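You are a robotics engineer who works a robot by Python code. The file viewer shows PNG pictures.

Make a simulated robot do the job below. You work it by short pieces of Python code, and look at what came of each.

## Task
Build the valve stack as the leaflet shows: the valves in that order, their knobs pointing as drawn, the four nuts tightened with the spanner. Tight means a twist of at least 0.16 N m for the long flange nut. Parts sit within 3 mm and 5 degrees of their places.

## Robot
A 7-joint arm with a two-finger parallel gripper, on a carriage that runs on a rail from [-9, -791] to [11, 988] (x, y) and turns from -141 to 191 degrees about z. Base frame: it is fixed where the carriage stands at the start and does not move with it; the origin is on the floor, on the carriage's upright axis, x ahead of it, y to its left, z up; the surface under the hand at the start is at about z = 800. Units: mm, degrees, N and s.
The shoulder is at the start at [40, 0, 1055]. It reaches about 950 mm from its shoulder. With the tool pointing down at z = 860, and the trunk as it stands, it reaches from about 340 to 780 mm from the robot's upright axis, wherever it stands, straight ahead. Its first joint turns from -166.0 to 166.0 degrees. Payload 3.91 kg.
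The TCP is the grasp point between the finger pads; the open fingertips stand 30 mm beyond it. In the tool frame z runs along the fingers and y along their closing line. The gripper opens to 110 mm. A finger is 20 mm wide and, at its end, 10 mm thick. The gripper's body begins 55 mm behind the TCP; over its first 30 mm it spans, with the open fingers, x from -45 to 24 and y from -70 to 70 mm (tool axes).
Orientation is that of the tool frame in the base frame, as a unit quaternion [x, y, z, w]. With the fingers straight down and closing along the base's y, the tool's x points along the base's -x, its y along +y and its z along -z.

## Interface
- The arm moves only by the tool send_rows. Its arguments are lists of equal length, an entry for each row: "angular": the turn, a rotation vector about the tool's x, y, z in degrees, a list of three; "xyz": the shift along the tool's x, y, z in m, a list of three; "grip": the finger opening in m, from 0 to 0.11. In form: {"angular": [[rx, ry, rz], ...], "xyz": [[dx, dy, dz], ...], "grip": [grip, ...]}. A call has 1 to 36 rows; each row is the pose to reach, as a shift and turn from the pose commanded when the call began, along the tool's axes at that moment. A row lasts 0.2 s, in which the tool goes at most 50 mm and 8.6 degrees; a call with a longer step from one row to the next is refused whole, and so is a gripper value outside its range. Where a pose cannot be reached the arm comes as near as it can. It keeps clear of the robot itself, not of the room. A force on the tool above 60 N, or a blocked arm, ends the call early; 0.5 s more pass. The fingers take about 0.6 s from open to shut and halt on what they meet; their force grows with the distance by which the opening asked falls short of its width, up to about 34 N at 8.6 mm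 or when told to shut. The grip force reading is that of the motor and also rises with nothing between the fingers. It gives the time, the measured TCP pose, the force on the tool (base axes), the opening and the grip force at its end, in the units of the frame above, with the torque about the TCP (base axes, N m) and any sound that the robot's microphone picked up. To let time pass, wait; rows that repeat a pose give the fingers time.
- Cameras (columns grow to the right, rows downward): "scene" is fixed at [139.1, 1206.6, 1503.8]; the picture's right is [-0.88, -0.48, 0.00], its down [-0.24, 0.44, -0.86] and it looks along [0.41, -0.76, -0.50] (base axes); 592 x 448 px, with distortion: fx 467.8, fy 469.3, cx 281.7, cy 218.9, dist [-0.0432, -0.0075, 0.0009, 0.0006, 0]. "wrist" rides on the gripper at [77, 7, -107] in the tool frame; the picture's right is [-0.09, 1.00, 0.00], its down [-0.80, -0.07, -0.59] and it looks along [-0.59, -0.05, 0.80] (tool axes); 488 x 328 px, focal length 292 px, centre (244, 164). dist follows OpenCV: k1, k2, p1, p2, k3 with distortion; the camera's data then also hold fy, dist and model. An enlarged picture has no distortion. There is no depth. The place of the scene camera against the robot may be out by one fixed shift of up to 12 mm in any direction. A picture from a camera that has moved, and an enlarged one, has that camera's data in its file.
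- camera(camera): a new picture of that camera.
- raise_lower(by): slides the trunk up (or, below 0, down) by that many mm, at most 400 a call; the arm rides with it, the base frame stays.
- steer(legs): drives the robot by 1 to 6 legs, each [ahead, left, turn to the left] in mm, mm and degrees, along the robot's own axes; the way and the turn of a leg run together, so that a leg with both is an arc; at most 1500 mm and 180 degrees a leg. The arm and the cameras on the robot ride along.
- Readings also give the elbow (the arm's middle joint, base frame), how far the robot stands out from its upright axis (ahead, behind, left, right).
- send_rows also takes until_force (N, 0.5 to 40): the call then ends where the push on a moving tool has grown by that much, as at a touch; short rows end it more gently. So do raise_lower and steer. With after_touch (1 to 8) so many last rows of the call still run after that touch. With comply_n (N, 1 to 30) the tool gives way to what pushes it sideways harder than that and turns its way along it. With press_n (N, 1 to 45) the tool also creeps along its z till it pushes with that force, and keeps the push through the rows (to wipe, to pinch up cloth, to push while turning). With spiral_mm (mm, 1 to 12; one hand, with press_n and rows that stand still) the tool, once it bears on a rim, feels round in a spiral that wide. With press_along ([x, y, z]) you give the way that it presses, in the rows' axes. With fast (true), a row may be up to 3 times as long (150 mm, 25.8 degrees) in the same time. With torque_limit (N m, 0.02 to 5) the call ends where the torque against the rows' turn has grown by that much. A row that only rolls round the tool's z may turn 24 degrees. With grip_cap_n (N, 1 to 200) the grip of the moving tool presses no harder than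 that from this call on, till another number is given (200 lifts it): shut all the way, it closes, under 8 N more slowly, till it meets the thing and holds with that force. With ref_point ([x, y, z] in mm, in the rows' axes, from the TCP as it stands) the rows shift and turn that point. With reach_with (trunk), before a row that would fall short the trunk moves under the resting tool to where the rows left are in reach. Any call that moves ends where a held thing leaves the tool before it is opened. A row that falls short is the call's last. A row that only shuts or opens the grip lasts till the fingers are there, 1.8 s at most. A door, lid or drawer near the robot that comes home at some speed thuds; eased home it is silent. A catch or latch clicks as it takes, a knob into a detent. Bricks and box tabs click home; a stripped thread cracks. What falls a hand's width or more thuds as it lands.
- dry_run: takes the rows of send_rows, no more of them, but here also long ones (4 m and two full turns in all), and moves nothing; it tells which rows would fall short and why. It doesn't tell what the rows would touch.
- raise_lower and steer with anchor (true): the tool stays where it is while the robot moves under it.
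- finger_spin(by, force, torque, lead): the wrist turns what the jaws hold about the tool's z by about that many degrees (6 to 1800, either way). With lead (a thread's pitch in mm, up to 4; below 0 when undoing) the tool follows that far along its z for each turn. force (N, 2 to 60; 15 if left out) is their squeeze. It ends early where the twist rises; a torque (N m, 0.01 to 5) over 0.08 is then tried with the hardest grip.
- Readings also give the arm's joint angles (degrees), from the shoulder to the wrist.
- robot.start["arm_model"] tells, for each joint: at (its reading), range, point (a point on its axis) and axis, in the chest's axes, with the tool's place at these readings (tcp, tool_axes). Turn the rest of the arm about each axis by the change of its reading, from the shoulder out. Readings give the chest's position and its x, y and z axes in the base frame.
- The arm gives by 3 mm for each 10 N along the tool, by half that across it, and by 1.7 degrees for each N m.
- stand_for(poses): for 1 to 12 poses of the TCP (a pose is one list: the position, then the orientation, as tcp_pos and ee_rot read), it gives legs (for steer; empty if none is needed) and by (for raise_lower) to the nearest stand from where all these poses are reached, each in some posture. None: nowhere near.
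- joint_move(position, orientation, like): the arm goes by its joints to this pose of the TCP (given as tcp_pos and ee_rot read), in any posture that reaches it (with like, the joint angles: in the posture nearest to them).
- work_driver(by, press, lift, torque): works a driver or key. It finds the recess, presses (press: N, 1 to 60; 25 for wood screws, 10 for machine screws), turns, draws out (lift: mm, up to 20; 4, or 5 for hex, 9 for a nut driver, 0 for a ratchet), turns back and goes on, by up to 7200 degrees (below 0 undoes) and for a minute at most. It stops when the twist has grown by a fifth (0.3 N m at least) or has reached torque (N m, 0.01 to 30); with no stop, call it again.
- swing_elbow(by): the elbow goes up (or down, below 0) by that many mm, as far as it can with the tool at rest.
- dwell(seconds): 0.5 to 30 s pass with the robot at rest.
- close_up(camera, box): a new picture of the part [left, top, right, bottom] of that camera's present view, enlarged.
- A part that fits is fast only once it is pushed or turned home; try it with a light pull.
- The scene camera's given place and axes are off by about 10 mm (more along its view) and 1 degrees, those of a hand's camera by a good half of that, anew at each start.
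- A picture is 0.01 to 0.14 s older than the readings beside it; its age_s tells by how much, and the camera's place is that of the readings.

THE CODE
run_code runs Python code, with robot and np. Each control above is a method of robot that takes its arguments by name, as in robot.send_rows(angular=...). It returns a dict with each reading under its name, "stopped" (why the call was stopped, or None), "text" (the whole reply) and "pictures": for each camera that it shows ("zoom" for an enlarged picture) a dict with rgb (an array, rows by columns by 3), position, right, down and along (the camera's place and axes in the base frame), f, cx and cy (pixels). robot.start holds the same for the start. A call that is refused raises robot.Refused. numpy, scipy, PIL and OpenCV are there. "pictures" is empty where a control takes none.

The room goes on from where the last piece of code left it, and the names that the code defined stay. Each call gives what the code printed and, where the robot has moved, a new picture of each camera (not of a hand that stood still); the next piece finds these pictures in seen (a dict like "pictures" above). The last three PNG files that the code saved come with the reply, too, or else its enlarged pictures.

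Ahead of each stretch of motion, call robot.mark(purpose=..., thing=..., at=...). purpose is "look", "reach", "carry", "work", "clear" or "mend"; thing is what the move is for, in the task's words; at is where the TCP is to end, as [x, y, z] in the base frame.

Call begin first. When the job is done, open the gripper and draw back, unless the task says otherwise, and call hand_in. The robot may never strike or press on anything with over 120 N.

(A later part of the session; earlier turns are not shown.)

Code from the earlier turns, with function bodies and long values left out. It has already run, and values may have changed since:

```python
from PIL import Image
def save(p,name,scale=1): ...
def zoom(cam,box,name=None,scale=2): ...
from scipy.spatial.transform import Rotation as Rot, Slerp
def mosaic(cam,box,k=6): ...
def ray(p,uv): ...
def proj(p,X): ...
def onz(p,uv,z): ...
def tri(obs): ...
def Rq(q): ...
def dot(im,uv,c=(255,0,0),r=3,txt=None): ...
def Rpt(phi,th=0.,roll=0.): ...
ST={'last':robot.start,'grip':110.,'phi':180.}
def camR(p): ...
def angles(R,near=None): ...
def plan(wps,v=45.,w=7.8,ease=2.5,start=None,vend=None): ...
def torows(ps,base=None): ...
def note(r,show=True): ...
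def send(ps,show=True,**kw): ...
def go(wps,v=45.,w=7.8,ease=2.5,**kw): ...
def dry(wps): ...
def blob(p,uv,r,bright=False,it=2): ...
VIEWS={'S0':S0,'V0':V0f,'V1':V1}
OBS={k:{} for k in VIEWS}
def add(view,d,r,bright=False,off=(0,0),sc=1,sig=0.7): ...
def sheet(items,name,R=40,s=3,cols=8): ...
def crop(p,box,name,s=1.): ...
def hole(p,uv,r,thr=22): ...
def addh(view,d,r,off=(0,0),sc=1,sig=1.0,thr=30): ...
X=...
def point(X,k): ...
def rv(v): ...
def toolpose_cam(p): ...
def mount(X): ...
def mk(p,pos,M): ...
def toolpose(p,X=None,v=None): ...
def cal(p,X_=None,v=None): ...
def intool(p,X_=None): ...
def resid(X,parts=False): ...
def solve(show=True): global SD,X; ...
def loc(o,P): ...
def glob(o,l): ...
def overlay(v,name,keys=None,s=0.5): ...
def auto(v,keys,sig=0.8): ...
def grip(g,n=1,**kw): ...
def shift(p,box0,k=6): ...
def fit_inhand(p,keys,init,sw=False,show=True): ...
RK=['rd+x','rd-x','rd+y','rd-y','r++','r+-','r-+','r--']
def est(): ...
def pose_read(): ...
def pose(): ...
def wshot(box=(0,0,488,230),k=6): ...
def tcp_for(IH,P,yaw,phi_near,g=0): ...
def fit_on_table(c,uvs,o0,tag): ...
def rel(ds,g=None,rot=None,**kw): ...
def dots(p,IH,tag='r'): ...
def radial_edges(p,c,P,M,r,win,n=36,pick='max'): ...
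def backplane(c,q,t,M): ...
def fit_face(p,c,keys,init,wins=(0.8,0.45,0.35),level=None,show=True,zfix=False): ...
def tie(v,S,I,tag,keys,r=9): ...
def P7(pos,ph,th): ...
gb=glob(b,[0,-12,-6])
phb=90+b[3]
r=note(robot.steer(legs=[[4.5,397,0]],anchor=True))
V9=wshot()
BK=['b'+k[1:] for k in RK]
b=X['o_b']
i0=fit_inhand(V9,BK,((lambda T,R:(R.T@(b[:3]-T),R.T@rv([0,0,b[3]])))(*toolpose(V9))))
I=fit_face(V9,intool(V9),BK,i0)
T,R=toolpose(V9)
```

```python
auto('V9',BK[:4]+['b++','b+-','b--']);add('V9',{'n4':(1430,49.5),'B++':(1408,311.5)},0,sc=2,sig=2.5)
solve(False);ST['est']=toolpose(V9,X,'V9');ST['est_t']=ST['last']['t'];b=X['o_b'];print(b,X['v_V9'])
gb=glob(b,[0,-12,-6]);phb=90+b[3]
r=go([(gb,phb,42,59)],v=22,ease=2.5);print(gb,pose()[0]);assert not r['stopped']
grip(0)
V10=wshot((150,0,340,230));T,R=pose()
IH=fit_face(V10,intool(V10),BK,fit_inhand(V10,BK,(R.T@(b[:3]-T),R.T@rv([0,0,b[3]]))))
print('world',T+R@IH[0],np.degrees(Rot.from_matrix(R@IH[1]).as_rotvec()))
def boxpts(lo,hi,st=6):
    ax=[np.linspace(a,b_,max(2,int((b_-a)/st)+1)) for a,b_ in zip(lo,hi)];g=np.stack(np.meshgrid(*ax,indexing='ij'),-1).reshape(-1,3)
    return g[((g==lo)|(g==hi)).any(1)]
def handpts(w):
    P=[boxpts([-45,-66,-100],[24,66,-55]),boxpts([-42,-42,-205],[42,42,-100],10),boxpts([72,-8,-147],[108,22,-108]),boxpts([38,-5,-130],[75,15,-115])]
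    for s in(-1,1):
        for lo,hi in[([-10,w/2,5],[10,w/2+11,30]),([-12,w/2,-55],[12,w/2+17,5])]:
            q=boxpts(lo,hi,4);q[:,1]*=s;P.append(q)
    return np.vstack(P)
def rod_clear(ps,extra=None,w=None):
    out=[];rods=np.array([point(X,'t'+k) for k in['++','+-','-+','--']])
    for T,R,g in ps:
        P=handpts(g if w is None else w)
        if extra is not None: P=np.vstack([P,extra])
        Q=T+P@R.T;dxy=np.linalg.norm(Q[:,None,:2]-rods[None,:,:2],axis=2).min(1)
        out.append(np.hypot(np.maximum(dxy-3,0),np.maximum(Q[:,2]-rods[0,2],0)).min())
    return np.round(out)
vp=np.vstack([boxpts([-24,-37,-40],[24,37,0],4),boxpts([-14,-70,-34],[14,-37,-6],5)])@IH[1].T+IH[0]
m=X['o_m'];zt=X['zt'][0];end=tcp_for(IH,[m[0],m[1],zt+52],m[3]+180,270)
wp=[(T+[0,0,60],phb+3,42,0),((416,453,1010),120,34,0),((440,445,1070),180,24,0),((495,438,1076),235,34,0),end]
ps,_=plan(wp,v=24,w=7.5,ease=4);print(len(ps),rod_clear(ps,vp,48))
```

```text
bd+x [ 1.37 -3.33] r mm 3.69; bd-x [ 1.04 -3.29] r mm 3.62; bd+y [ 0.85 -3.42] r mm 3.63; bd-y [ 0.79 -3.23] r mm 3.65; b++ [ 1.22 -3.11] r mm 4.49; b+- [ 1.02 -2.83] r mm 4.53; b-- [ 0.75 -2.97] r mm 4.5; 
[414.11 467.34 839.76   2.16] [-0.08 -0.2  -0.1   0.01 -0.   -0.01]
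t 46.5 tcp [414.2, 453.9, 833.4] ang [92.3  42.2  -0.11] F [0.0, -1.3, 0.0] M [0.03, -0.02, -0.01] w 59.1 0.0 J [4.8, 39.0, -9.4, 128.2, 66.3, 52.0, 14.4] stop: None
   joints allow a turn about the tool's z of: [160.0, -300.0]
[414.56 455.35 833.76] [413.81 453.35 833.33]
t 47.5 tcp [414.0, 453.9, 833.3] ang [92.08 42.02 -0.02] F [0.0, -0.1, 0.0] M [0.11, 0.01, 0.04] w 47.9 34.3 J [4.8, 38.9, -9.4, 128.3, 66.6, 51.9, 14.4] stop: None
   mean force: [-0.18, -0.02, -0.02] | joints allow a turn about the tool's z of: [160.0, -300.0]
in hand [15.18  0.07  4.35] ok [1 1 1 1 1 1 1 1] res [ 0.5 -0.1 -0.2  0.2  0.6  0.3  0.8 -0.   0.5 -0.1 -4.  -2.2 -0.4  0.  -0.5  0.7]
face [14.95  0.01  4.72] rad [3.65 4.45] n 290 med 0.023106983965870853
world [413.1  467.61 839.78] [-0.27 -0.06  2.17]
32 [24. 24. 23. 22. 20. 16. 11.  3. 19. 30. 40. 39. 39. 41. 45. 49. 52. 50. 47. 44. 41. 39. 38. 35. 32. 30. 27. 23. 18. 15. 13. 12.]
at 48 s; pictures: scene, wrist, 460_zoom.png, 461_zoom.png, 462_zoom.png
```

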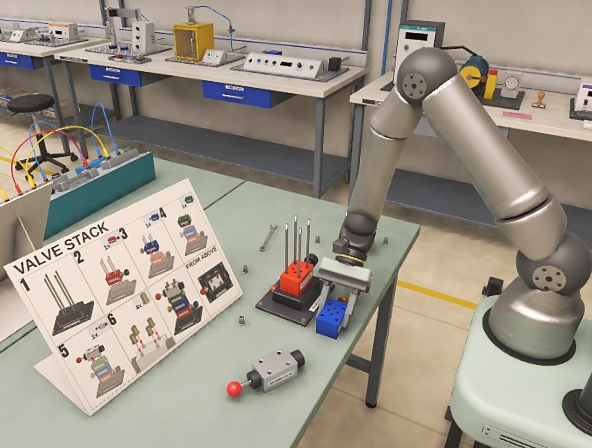

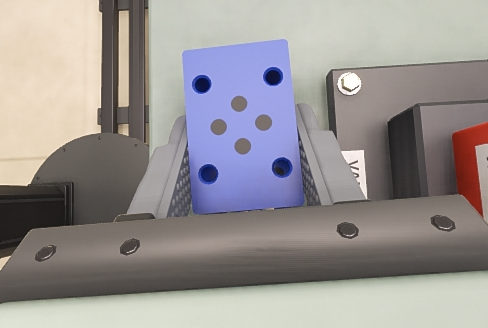

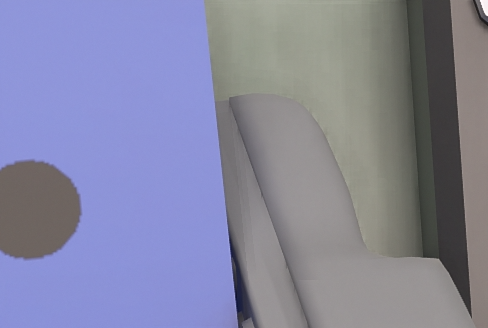

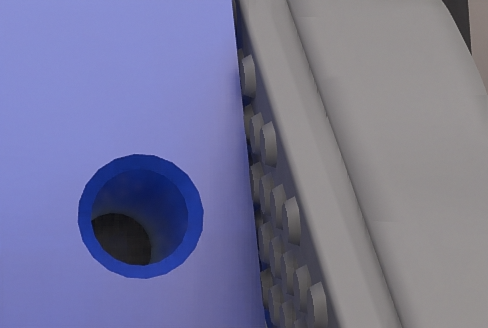

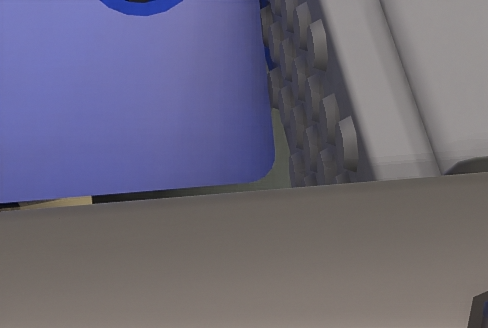

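```python
wp=[(T+[-1,0,115],phb+1,42,0),((412,453,1035),115,35,0),((440,445,1072),180,24,0),((495,438,1074),235,34,0),end]
ps,_=plan(wp,v=24,w=7.5,ease=4);cl=rod_clear(ps,vp,48);print(len(ps),cl);assert cl[:-1].min()>11
robot.mark(purpose='carry',thing='blue throttle valve',at=[float(a) for a in tcp_for(IH,[m[0],m[1],920],m[3]+180,270)[0]])
r=go(wp,v=24,w=7.5,ease=4);print(end)
assert not r['stopped']
note(robot.dwell(seconds=0.5));print(pose()[0])
V11=wshot();IH2=fit_face(V11,intool(V11),BK,IH);T,R=pose()
def rep(T,R,I,yaw):
    M=R@I[1];print('top',T+R@I[0],'bottom',T+R@I[0]-40*M[:,2],'tilt',np.degrees(Rot.from_matrix(M@rv([0,0,-yaw])).as_rotvec()),'rods',X['o_m'])
rep(T,R,IH2,m[3]+180)
VIEWS['V11']=V11;OBS['V11']={};overlay('V11','a.png')
S11=mosaic('scene',[250,165,349,240]);c=cal(S11);im=S11['rgb'].copy()
Xl={'pat':X['pat'],'o_b':np.zeros(4)}
for k in BK: dot(im,proj(c,T+R@(IH2[0]+IH2[1]@point(Xl,k))),(0,255,255),3)
Image.fromarray(im).resize((1188,900),Image.LANCZOS).save('b.png')
```

```text
34 [24. 24. 24. 24. 24. 24. 24. 21. 17. 34. 51. 53. 51. 52. 51. 51. 52. 54. 54. 52. 48. 44. 41. 38. 36. 33. 30. 28. 25. 22. 18. 14. 13. 12.]
t 54.8 tcp [525.5, 439.3, 1055.4] ang [269.46  42.53  -0.05] F [-0.3, -0.1, -3.9] M [0.05, -0.01, 0.01] w 48.3 34.3 J [-14.8, 25.4, 6.3, 99.6, -42.9, 78.2, -50.6] stop: None
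   joints allow a turn about the tool's z of: [310.0, -130.0]
(array([ 525.08,  436.55, 1053.1 ]), np.float64(269.3546726295664), np.float64(42.324030689789794), 0, np.float64(-0.008377875181343511))
t 55.3 tcp [525.6, 439.1, 1055.3] ang [269.49  42.61   0.03] F [-0.4, 0.1, -4.3] M [0.06, -0.02, -0.02] w 48.3 34.4 J [-14.8, 25.4, 6.3, 99.6, -42.8, 78.2, -50.5] stop: None
   mean force: [-0.24, -0.09, -4.21]
[ 525.98  438.58 1054.56]
face [14.94  0.01  4.75] rad [3.64 4.45] n 290 med 0.0225690949177475
top [ 525.83  424.37 1061.18] bottom [ 525.82  424.16 1021.18] tilt [-0.31  0.02  0.09] rods [524.91 422.31 840.05  -0.61]
at 55 s; pictures: scene, wrist, a.png, b.png
```

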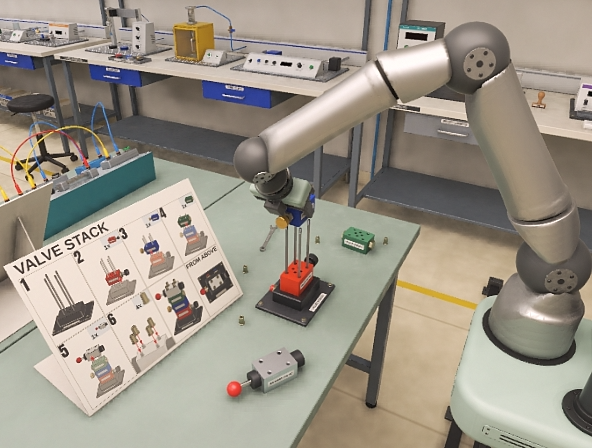

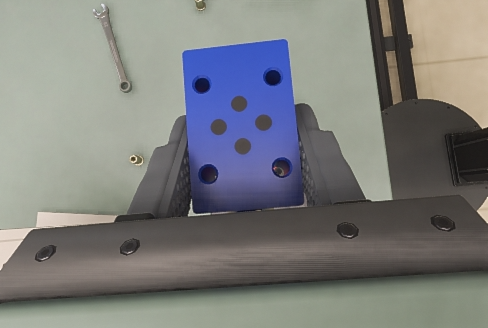

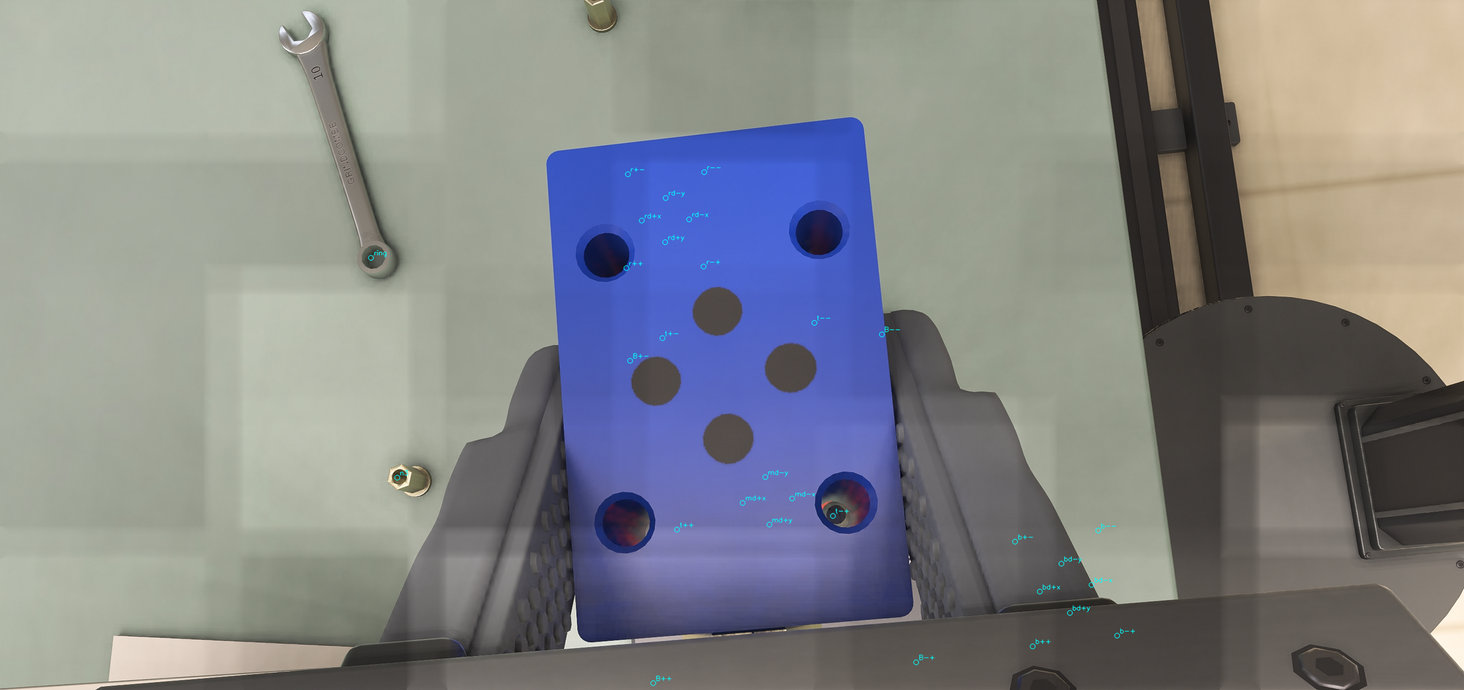

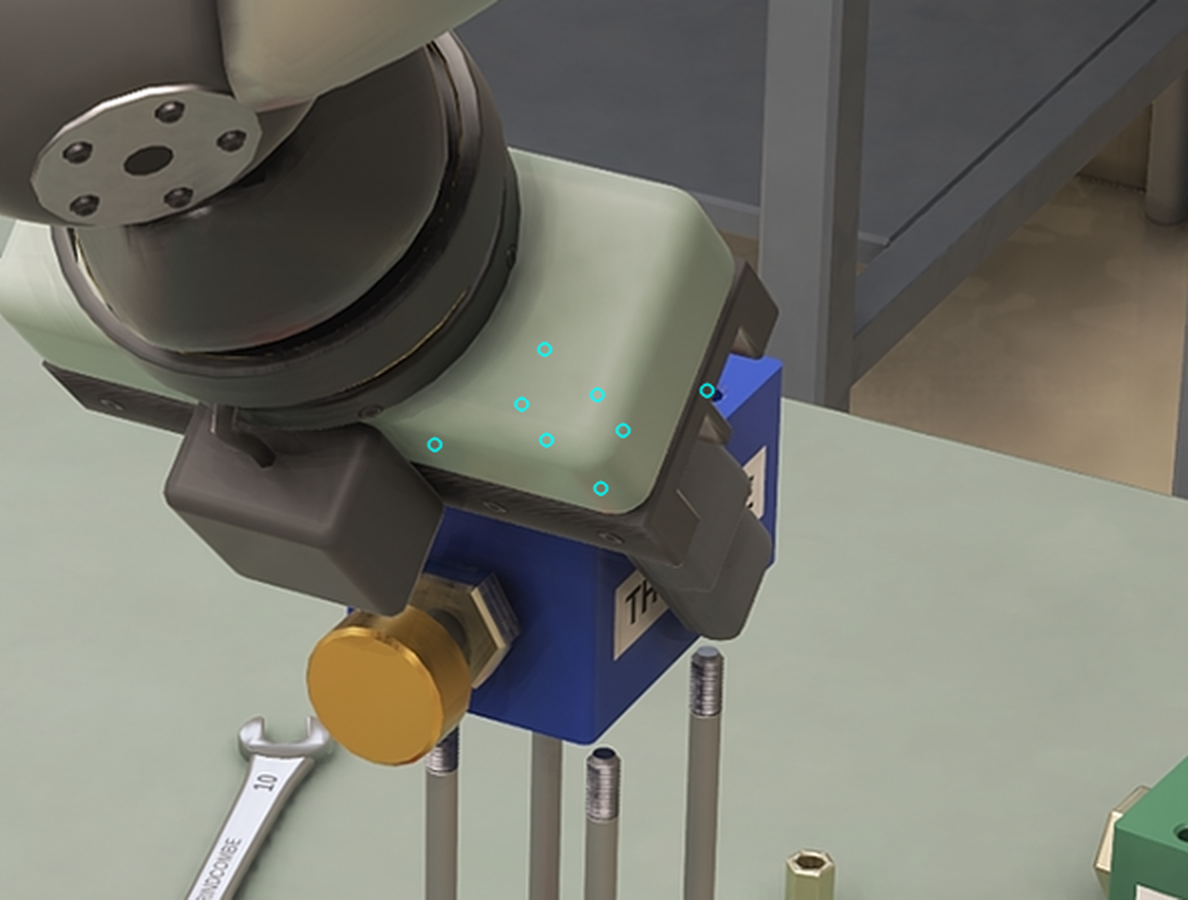

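```python
c=cal(V11)
sheet([(V11,proj(c,point(X,k)),k) for k in ['t-+','n3','ring']],'a.png',R=60,s=4,cols=3)
print([proj(c,point(X,k)) for k in ['t-+','n3','ring']])
```

```text
[array([1665.88, 1031.95]), array([794.65, 955.29]), array([742.06, 515.74])]
at 55 s; pictures: a.png
```

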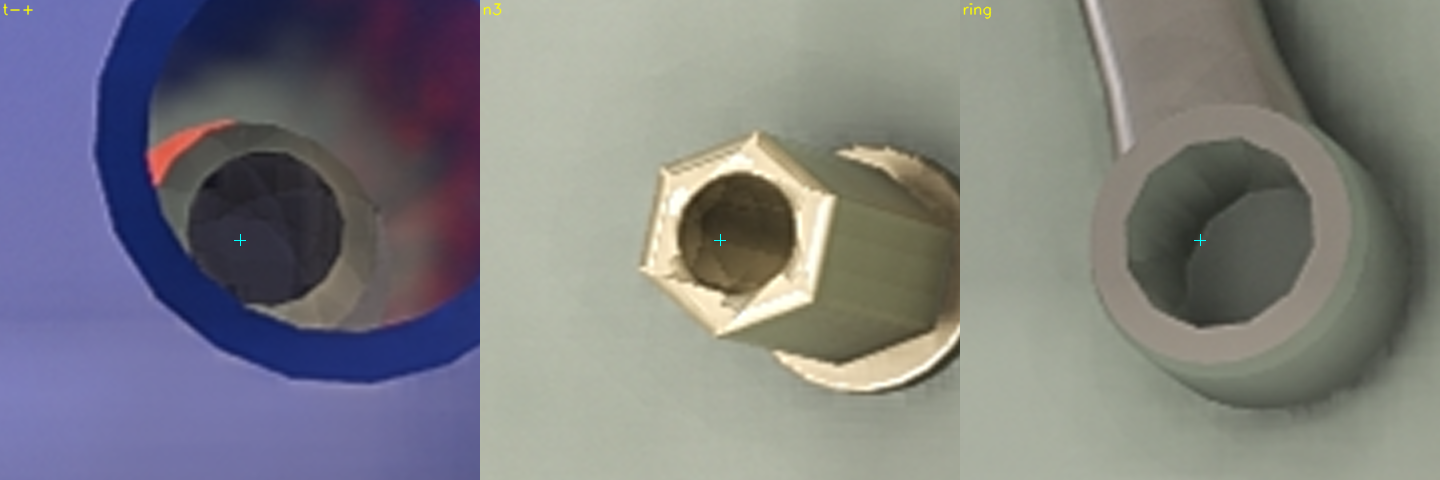

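```python
def pick(v,k,c,dx,dy,s=4,sig=1.0): OBS[v][k]=(proj(c,point(X,k))+np.array([dx,dy])/s,sig)
pick('V11','t-+',c,25.5,-12);pick('V11','n3',c,16,-7.5);pick('V11','ring',c,20,-7)
solve(False);print({k:round(float(np.sqrt(np.mean(e**2))),2) for k,e in resid(X,True).items()},X['v_V11'],X['ct'],X['cr'])
m=X['o_m'];zt=X['zt'][0];IH=fit_face(V11,intool(V11),BK,IH2)
T,R=toolpose(V11,X,'V11');rep(T,R,IH,m[3]+180)
ST['est']=(T,R);ST['est_t']=ST['last']['t']
def slide(IH,ztop,yaw,phi):
    a=tcp_for(IH,[m[0],m[1],zt+47],yaw,phi);ps,_=plan([a],v=4,ease=1);Rr=ps[-1][1];z0=a[0][2];z1=z0+ztop-1.0-(zt+47)
    zs=np.r_[np.linspace(z0,z1+6,int(np.ceil((z0-z1-6)/5))+1)[1:],z1+4,z1+2.5,z1+1,z1]
    ps+=[(np.r_[a[0][:2],z],Rr,0) for z in zs];print(len(ps))
    r=send(ps,until_force=7);rep(*pose(),IH,yaw);return r
r=slide(IH,920,m[3]+180,270)
S=mosaic('scene',[250,200,349,320]);save(S,'a.png',1.5)
```

```text
{'S0': 0.4, 'V0': 0.44, 'pV0': 0.27, 'V1': 0.31, 'pV1': 1.49, 'V2': 0.4, 'pV2': 0.22, 'V4': 0.32, 'pV4': 0.99, 'V8': 0.31, 'pV8': 0.55, 'V9': 0.2, 'pV9': 0.32, 'V11': 0.17, 'pV11': 0.56, 'fing': 0.49, 'prior': 0.65, 'x0': 0.15} [ 0.49  0.09  0.05  0.03 -0.    0.01] [-0.59  0.17 -0.72] [-0.05 -0.32  1.07]
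face [14.92  0.01  4.69] rad [3.64 4.45] n 290 med 0.022842072193332008
top [ 526.33  424.53 1061.28] bottom [ 526.33  424.29 1021.28] tilt [-0.35  0.    0.09] rods [524.78 422.22 840.11  -0.6 ]
33
t 57.8 tcp [525.2, 435.9, 1023.5] ang [269.34  42.1    0.08] F [1.6, -1.0, -5.6] M [0.02, -0.02, -0.03] w 48.3 33.9 J [-16.0, 27.5, 4.3, 102.0, -42.8, 74.0, -48.0] stop: stopped in row 10: the force on the tool changed by as much as was asked; the commanded pose now lies on the row's line, as far along as the tool got
   joints allow a turn about the tool's z of: [310.0, -130.0] | stopped in row 10: the force on the tool changed by as much as was asked; the commanded pose now lies on the row's line, as far along as the tool got
top [ 524.84  421.38 1029.52] bottom [524.84 421.51 989.52] tilt [0.2  0.   0.02] rods [524.78 422.22 840.11  -0.6 ]
at 58 s; pictures: scene, wrist, a.png
```

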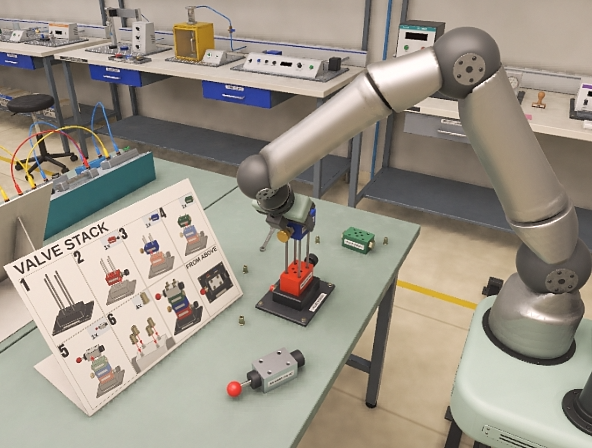

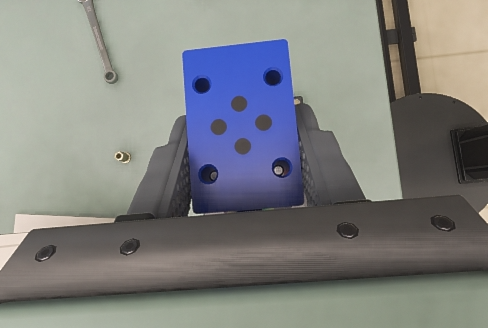

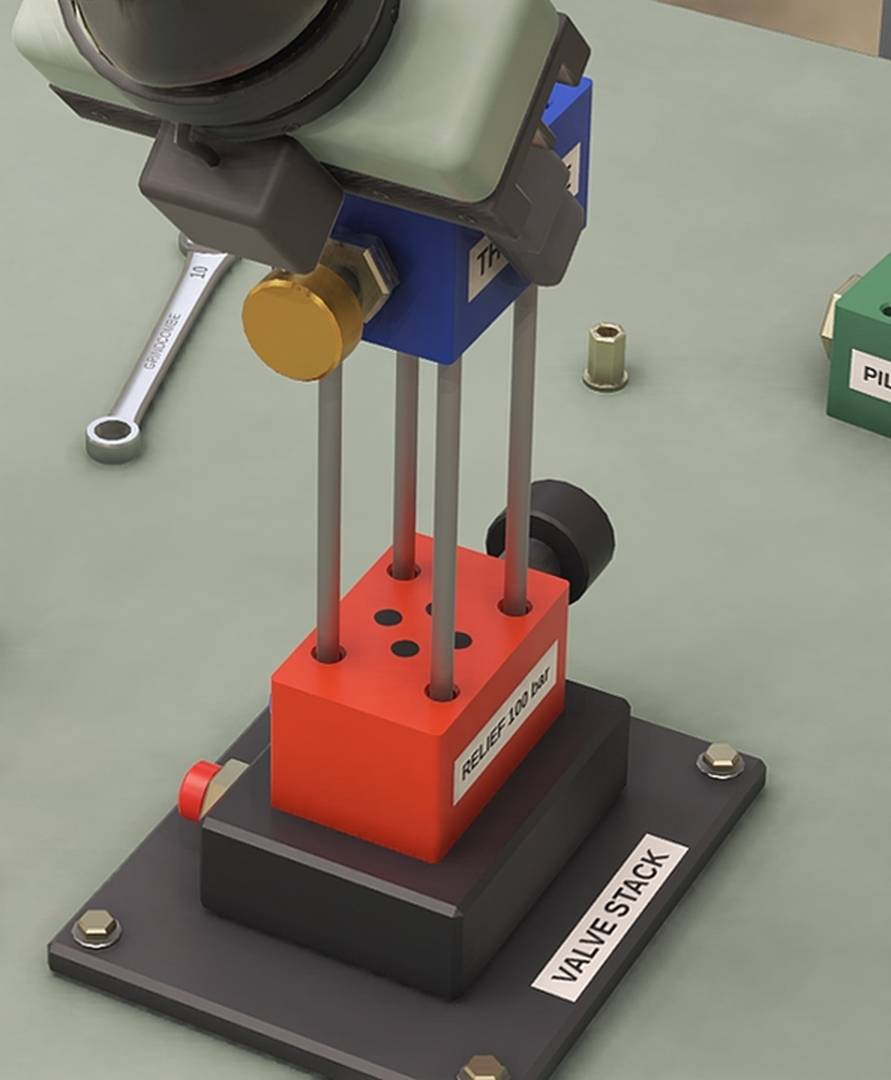

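```python
V12=wshot((150,0,340,230));I=fit_face(V12,intool(V12),BK,IH);c=cal(V12)
uv=[proj(c,point(X,k)) for k in ['t-+','t++']]
sheet([(V12,u,k) for u,k in zip(uv,['t-+','t++'])],'a.png',R=80,s=4,cols=2)
print(ST['last']['text'])
```

```text
face [14.91  0.01  4.69] rad [3.64 4.45] n 290 med 0.022014091892504917
t: 57.8
tcp_pos: [525.2, 435.9, 1023.5]
ee_rot: [-0.656, 0.664, -0.253, -0.255]
wrist_force: [1.6, -1.0, -5.6]
moment: [0.02, -0.02, -0.03]
gripper_width: 48.3
grip_force: 33.9
joint angles: [-16.0, 27.5, 4.3, 102.0, -42.8, 74.0, -48.0]
elbow: [244.8, 466.2, 1373.7]
joints allow a turn about the tool's z of: [310.0, -130.0]
trunk travel left (down, up): [-499.0, 91.0]
robot x, y, heading: [4.7, 406.1, -0.1]
stands out: [577.0, 209.0, 795.0, 1407.0]
chest position: [4.6, 404.9, 1054.1]
chest axes: [[1.0, 0.0, -0.0002], [0.0, 1.0, 0.0], [0.0002, 0.0, 1.0]]
stopped in row 10: the force on the tool changed by as much as was asked; the commanded pose now lies on the row's line, as far along as the tool got
at 58 s; pictures: a.png
```

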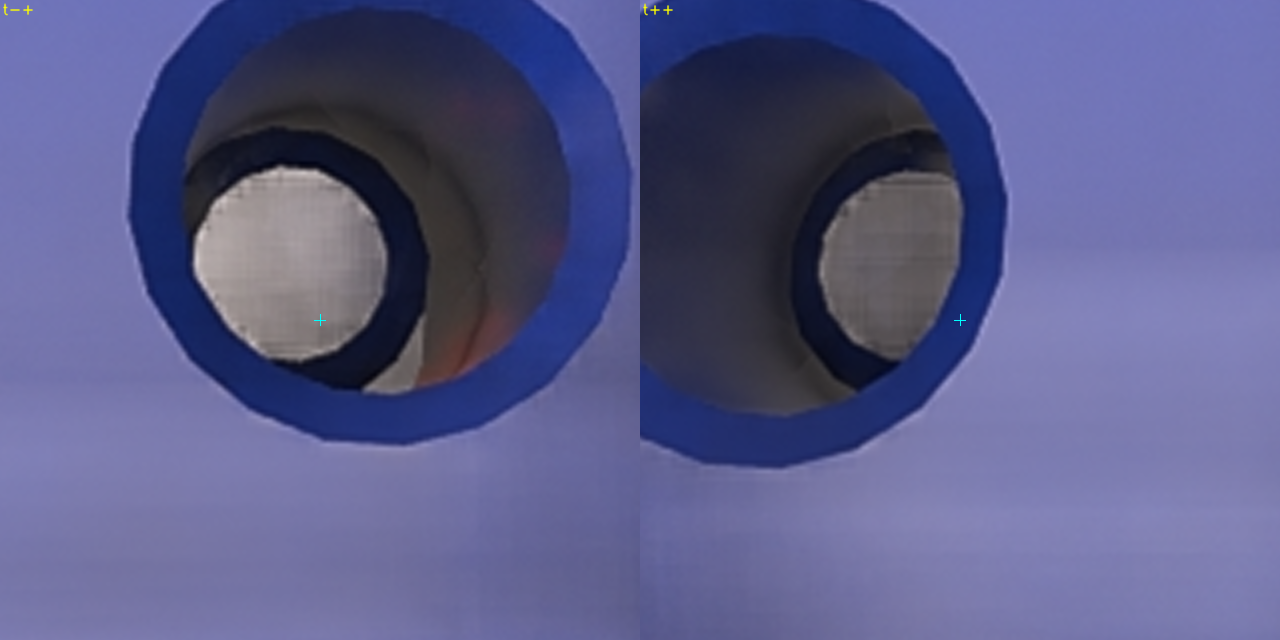

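```python
T,R=pose();dz=919.0-(T+R@IH[0])[2]
zs=np.r_[-1.5,np.linspace(-1.5,dz+6,22)[1:],dz+4,dz+2.5,dz+1,dz]
r=rel([(0.5,-0.35,z) for z in zs],until_force=9);rep(*pose(),IH,m[3]+180)
S=mosaic('scene',[250,200,349,320]);save(S,'a.png',1.5)
```

```text
t 63.8 tcp [524.9, 436.2, 913.6] ang [269.46  42.02  -0.05] F [0.4, 0.0, -3.9] M [0.02, 0.04, 0.0] w 48.3 33.9 J [-17.2, 38.0, 2.9, 105.0, -46.5, 64.0, -38.4] stop: stopped in row 26: the force on the tool changed by as much as was asked; the commanded pose now lies on the row's line, as far along as the tool got
   joints allow a turn about the tool's z of: [300.0, -140.0] | stopped in row 26: the force on the tool changed by as much as was asked; the commanded pose now lies on the row's line, as far along as the tool got
top [524.67 421.65 920.35] bottom [524.63 421.82 880.35] tilt [0.24 0.06 0.04] rods [524.78 422.22 840.11  -0.6 ]
at 64 s; pictures: scene, wrist, a.png
```

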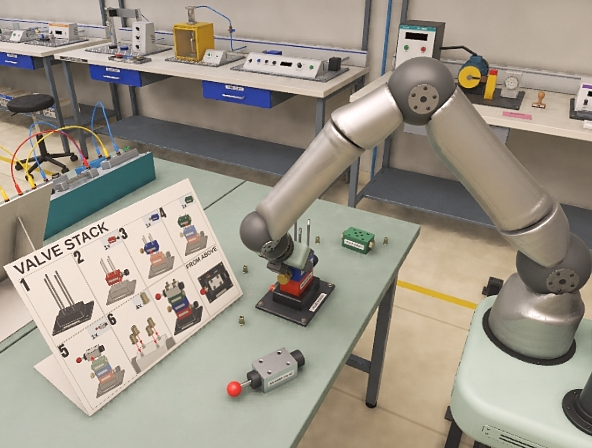

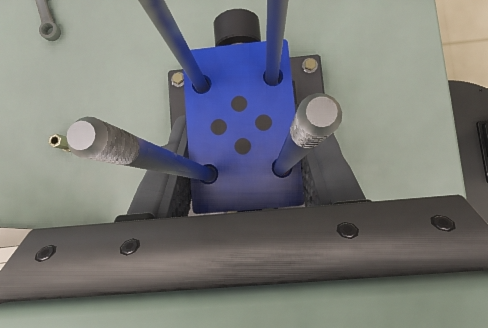

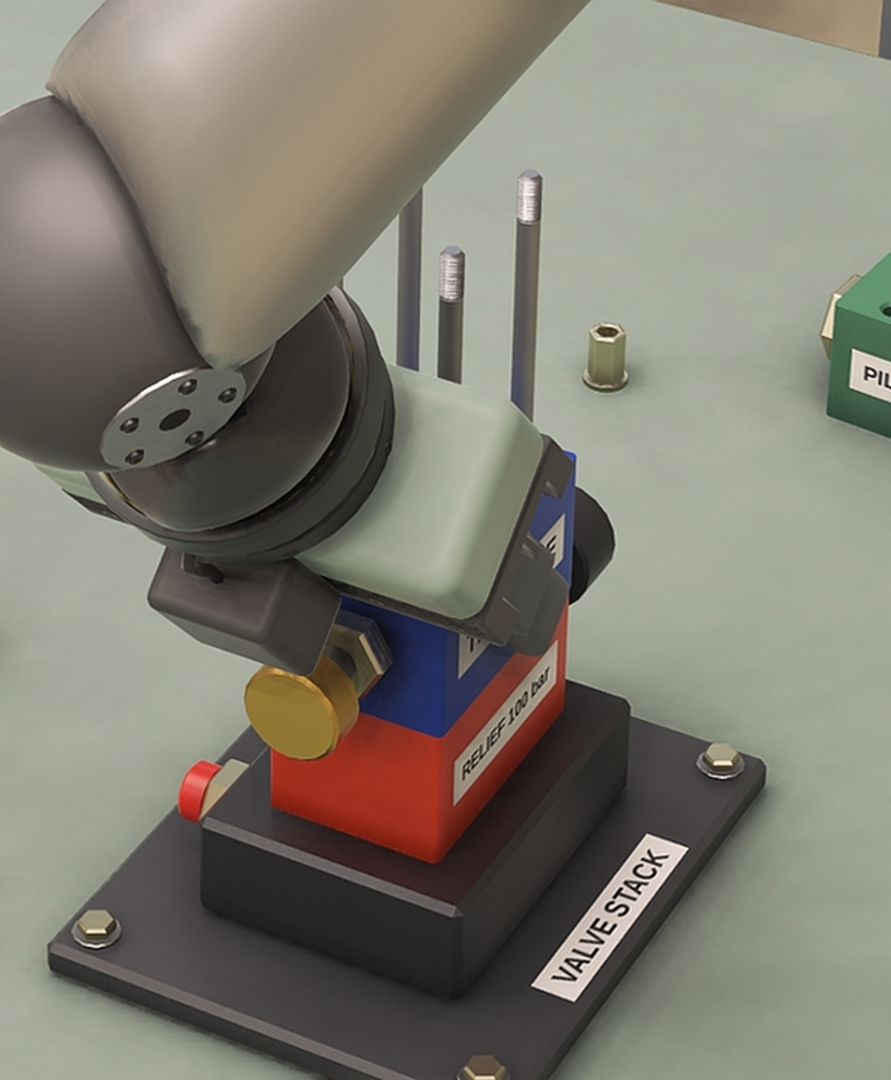

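```python
V13=wshot((50,20,360,200));
robot.mark(purpose='clear',thing='blue throttle valve',at=[520,480,965])
grip(64)
T,R=pose();g=X['o_g'];gg=glob(g,[0,0,4]);gg[2]=844;phg=180+g[3];print(gg,phg)
wp=[(T-R[:,2]*55,269.4,42,64),((505,485,1015),264,37,64),((470,430,1062),240,24,66),((460,290,1030),200,8,70),(gg+[0,0,75],phg,0,70)]
ps,_=plan(wp,v=42,w=7.8,ease=3);cl=rod_clear(ps);print(len(ps),cl);assert cl.min()>6
robot.mark(purpose='reach',thing='green pilot check valve',at=[float(a) for a in gg])
r=go(wp,v=42,w=7.8,ease=3);assert not r['stopped']
note(robot.dwell(seconds=0.5))
V14=wshot();VIEWS['V14']=V14;OBS['V14']={};overlay('V14','a.png')
GK=['g'+k[1:] for k in RK];T,R=pose()
I=fit_face(V14,intool(V14),GK,fit_inhand(V14,GK,(R.T@(g[:3]-T),R.T@rv([0,0,g[3]]))))
print('green seen',T+R@I[0],np.degrees(Rot.from_matrix(R@I[1]).as_rotvec()),'map',g)
save(V13,'b.png',0.7)
```

```text
t 64.4 tcp [525.0, 436.1, 913.7] ang [269.46  42.02  -0.05] F [0.4, -0.1, 0.1] M [0.0, 0.01, -0.01] w 63.8 0.1 J [-17.2, 38.0, 2.9, 105.0, -46.5, 64.0, -38.4] stop: None
   mean force: [-0.02, 0.15, -1.54] | joints allow a turn about the tool's z of: [300.0, -140.0]
[475.85 146.94 844.  ] 173.87365359365555
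20 [ 13.  13.  13.   9.   7.  11.  19.  23.  26.  39.  61.  66.  71.  80.  90. 112. 142. 168. 183. 188.]
t 68.9 tcp [474.1, 148.0, 919.7] ang [173.81   0.    -0.  ] F [-1.0, 0.7, -0.7] M [0.01, 0.0, -0.02] w 70.0 0.2 J [21.6, 31.3, -11.7, 106.2, 8.8, 43.4, -32.0] stop: None
   joints allow a turn about the tool's z of: [250.0, -200.0]
t 69.4 tcp [474.1, 148.2, 919.8] ang [173.93   0.    -0.  ] F [-0.1, -0.9, 0.0] M [0.0, 0.0, 0.01] w 70.0 0.0 J [21.6, 31.3, -11.7, 106.3, 8.8, 43.4, -32.0] stop: None
   mean force: [-0.18, 0.32, 0.07]
in hand [-2.54 -1.22 79.9 ] ok [1 1 1 1 1 1 1 1] res [ 0.7 -0.3  0.9 -0.4  0.5 -0.4  1.8 -0.7 -0.5  0.5 -0.9  0.3 -0.6  0.5 -1.9  0.4]
face [-1.99 -1.25 78.53] rad [3.65 4.45] n 286 med 0.02402550725983521
green seen [474.88 146.2  840.13] [-0.07  0.04 -6.17] map [475.85 146.94 840.11  -6.13]
at 69 s; pictures: scene, wrist, a.png, b.png
```

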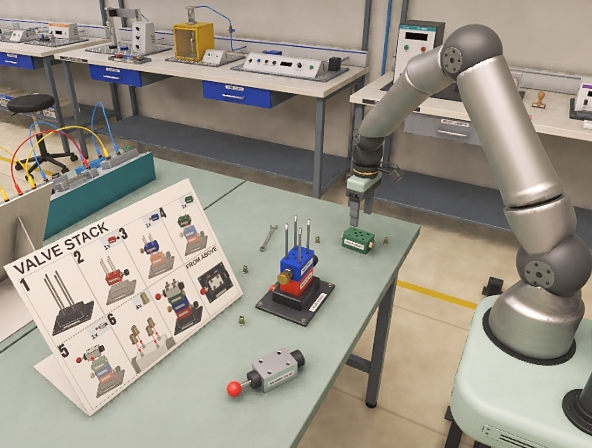

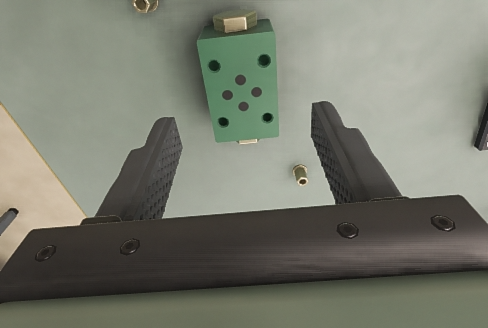

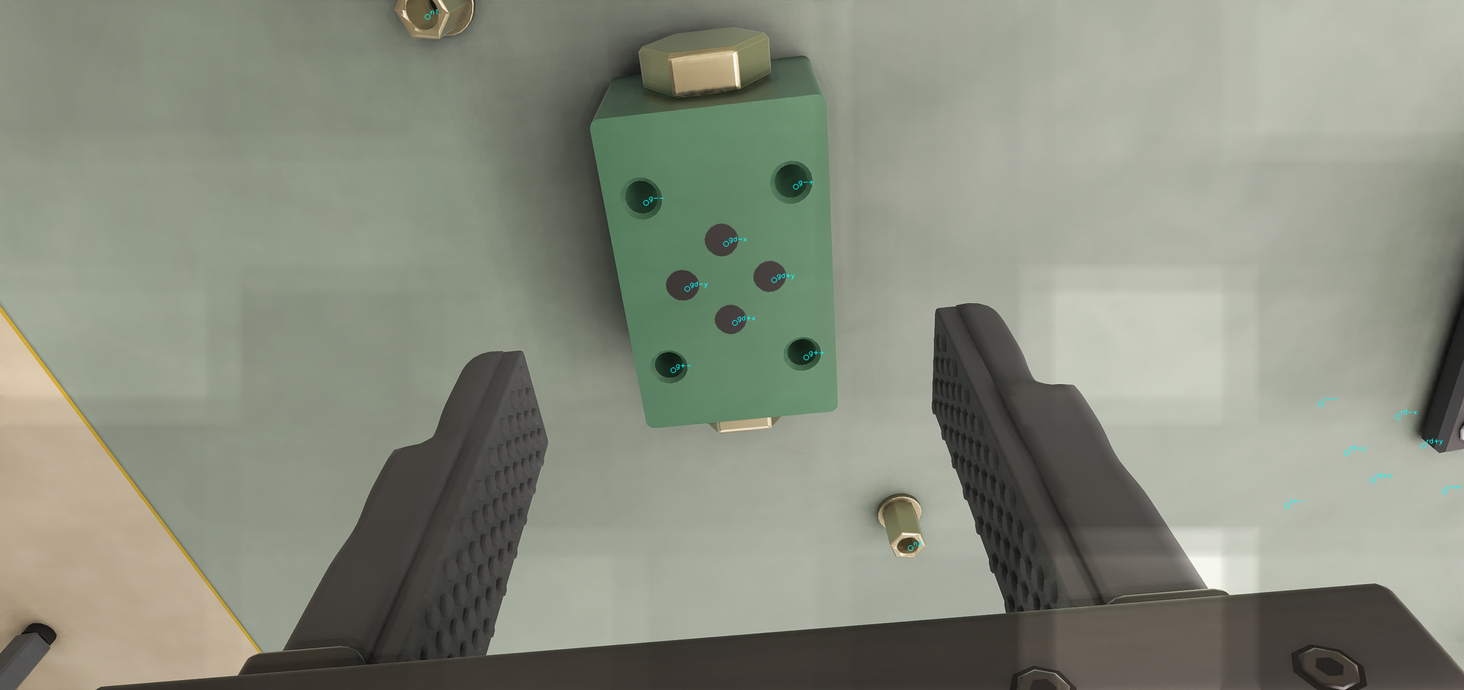

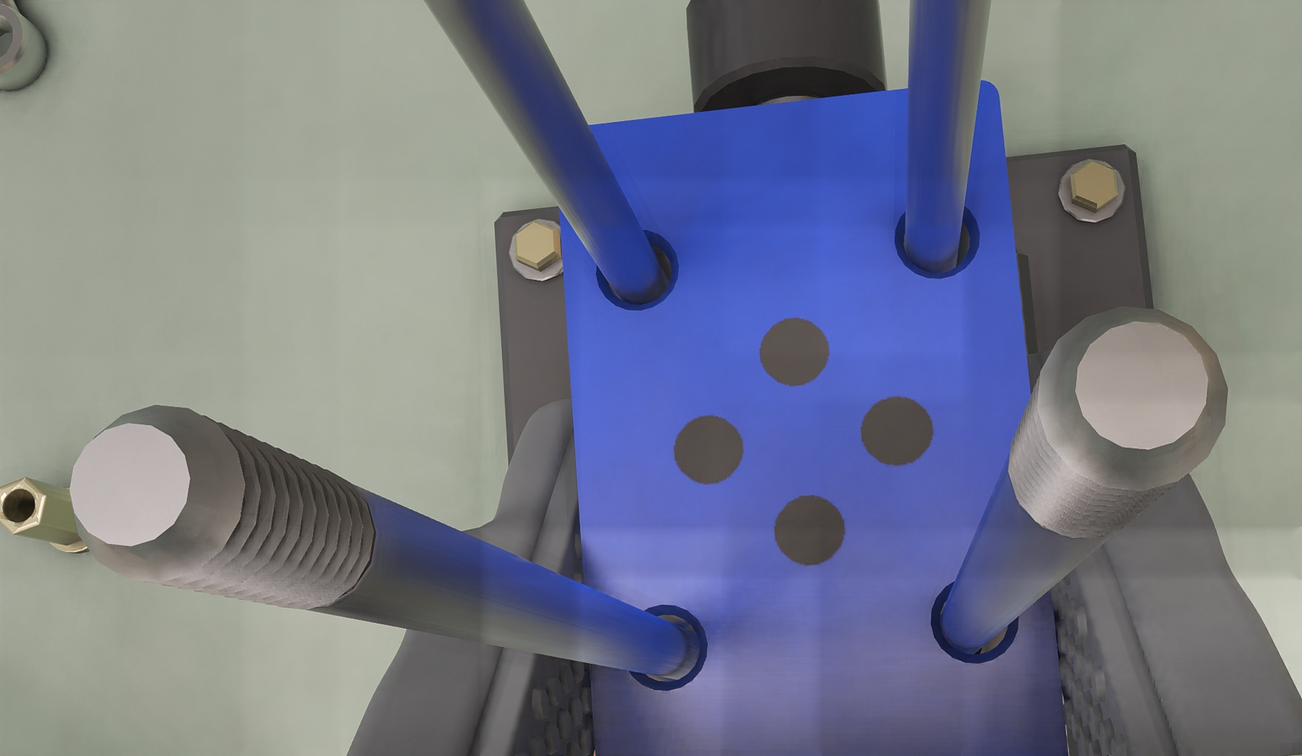

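```python
VIEWS['V13']=V13;OBS['V13']={}
add('V13',{'t++':(130.5,484),'t-+':(1141,385.5)},0,sc=1/0.7,sig=3)
add('V13',{'B+-':(538,244),'B--':(1094,184.5),'n3':(19,505)},0,sc=1/0.7,sig=1.5)
def addface(v,I,keys,sig=0.6):
    p=VIEWS[v];c=intool(p);Xl={'pat':X['pat'],'o_'+keys[0][0]:np.zeros(4)}
    for k in keys: OBS[v][k]=(proj(c,I[0]+I[1]@point(Xl,k)),sig)
addface('V14',I,GK)
add('V14',{'n2':(906.5,544.5),'n1':(422.5,13)},0,sc=2,sig=2)
solve(False);print({k:round(float(np.sqrt(np.mean(e**2))),2) for k,e in resid(X,True).items()},X['v_V14'],X['ct'],X['cr'],X['o_m'],X['zt'])
g=X['o_g'];gg=glob(g,[0,0,4]);phg=180+g[3];print(g)
ST['est']=toolpose(V14,X,'V14');ST['est_t']=ST['last']['t']
r=go([(gg,phg,0,62)],v=24,ease=2.5);print(gg,pose()[0]);assert not r['stopped']
grip(0)
V15=wshot((130,20,360,230));T,R=pose()
IH=fit_face(V15,intool(V15),GK,fit_inhand(V15,GK,(R.T@(g[:3]-T),R.T@rv([0,0,g[3]]))))
print('world',T+R@IH[0],np.degrees(Rot.from_matrix(R@IH[1]).as_rotvec()))
m=X['o_m'];zt=X['zt'][0];end=tcp_for(IH,[m[0],m[1],zt+52],m[3]+90,270)
vp=boxpts([-45,-24,-40],[45,24,0],4)@IH[1].T+IH[0]
wp=[(T+[1,5,60],phg+3,0,0),((497,280,1040),222,0,0),((518,380,1074),260,0,0),end]
ps,_=plan(wp,v=26,w=7.5,ease=4);print(len(ps),rod_clear(ps,vp,48),end)
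save(V15,'a.png',0.6)
```

```text
{'S0': 0.42, 'V0': 0.44, 'pV0': 0.42, 'V1': 0.34, 'pV1': 1.73, 'V2': 0.41, 'pV2': 0.2, 'V4': 0.4, 'pV4': 0.85, 'V8': 0.32, 'pV8': 0.52, 'V9': 0.2, 'pV9': 0.27, 'V11': 0.16, 'pV11': 0.59, 'V14': 0.15, 'pV14': 0.71, 'V13': 0.37, 'pV13': 0.7, 'fing': 0.5, 'prior': 0.66, 'x0': 0.17} [ 0.5   0.46  0.01 -0.02 -0.02  0.  ] [-0.81  0.23 -0.73] [-0.04 -0.34  1.11] [524.83 422.02 839.91  -0.68] [1007.75]
[475.64 146.59 839.84  -6.16]
t 71.1 tcp [478.9, 146.5, 842.9] ang [173.58  -0.21  -0.36] F [0.0, -0.3, -0.4] M [0.02, 0.03, 0.02] w 62.1 0.0 J [23.7, 39.6, -9.3, 106.4, 11.1, 34.8, -33.6] stop: None
   joints allow a turn about the tool's z of: [250.0, -200.0]
[475.64 146.59 843.84] [477.98 146.51 843.49]
t 72.0 tcp [478.9, 146.6, 842.9] ang [173.58  -0.22  -0.13] F [-0.5, 0.7, 0.5] M [-0.07, 0.17, 0.0] w 48.1 34.1 J [23.5, 39.6, -9.4, 106.5, 11.0, 34.6, -33.4] stop: None
   mean force: [0.15, -0.04, 0.36] | joints allow a turn about the tool's z of: [250.0, -200.0]
in hand [2.04 0.09 3.4 ] ok [1 1 1 1 0 0 1 1] res [-1.4  0.7  2.7 -2.3  0.9 -1.5  0.4  0.4 -0.6  2.4 -0.7 -0.1]
face [1.74 0.01 3.78] rad [3.66 4.45] n 283 med 0.031907288275796475
world [476.12 146.12 838.78] [ 0.02 -0.02 -6.33]
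21 [189. 189. 188. 185. 179. 165. 146. 128. 113. 102.  97.  73.  53.  35.  21.  19.  22.  20.  16.  13.  12.] (array([ 524.87,  423.76, 1063.54]), np.float64(269.265411489029), np.float64(-0.12792388419904963), 0, np.float64(-0.12224524598791216))
at 72 s; pictures: scene, wrist, a.png
```

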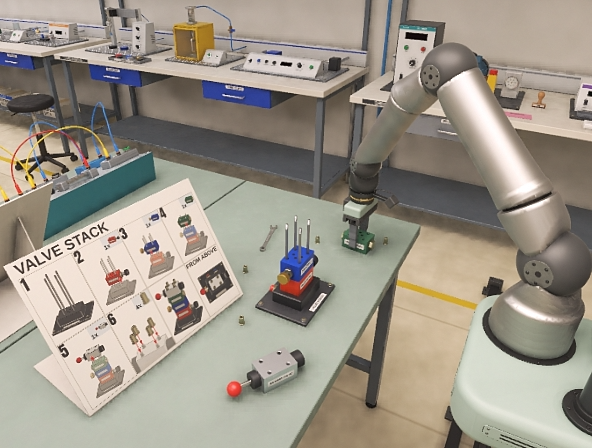

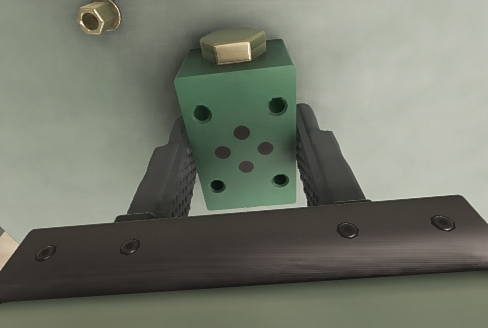

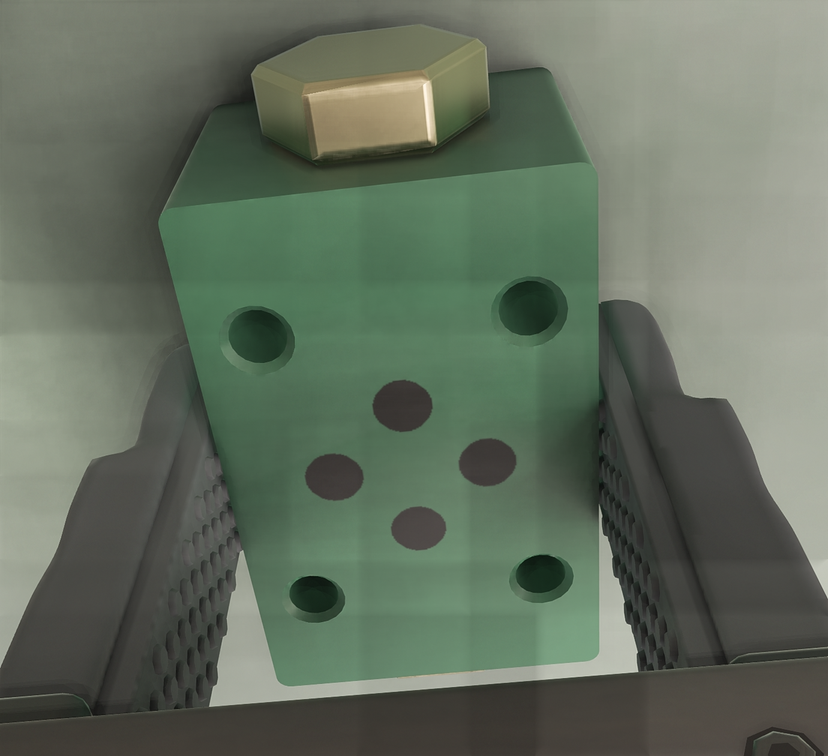

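```python
robot.mark(purpose='carry',thing='green pilot check valve',at=[float(a) for a in tcp_for(IH,[m[0],m[1],960],m[3]+90,270)[0]])
r=go(wp,v=26,w=7.5,ease=4)
assert not r['stopped']
note(robot.dwell(seconds=0.5));print(pose()[0])
V16=wshot();IH2=fit_face(V16,intool(V16),GK,IH);T,R=pose()
rep(T,R,IH2,m[3]+90)
VIEWS['V16']=V16;OBS['V16']={};overlay('V16','a.png',['n1','n2','n3','n4','ring','B--','B+-','t--','t+-'])
S16=mosaic('scene',[250,165,349,240]);c=cal(S16);im=S16['rgb'].copy()
Xl={'pat':X['pat'],'o_g':np.zeros(4)}
for k in GK: dot(im,proj(c,T+R@(IH2[0]+IH2[1]@point(Xl,k))),(0,255,255),3)
Image.fromarray(im).resize((1188,900),Image.LANCZOS).save('b.png')
```

```text
t 76.7 tcp [525.6, 424.5, 1063.4] ang [269.19   0.08  -0.24] F [-0.1, -0.4, -3.8] M [0.01, -0.02, -0.01] w 48.1 34.0 J [8.1, 17.4, 12.6, 101.4, -4.3, 62.0, -83.1] stop: None
   joints allow a turn about the tool's z of: [270.0, -140.0]
t 77.2 tcp [525.8, 424.5, 1063.9] ang [269.19   0.08  -0.4 ] F [0.1, 0.4, -2.9] M [0.0, 0.03, 0.01] w 48.1 33.5 J [8.1, 17.4, 12.6, 101.3, -4.3, 62.0, -83.1] stop: None
   mean force: [0.06, -0.26, -4.12]
[ 526.17  424.02 1062.84]
face [1.76 0.01 3.79] rad [3.67 4.45] n 285 med 0.030862811173185012
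top [ 526.12  422.25 1059.05] bottom [ 525.95  422.08 1019.05] tilt [-0.24  0.25 -0.08] rods [524.83 422.02 839.91  -0.68]
at 77 s; pictures: scene, wrist, a.png, b.png
```

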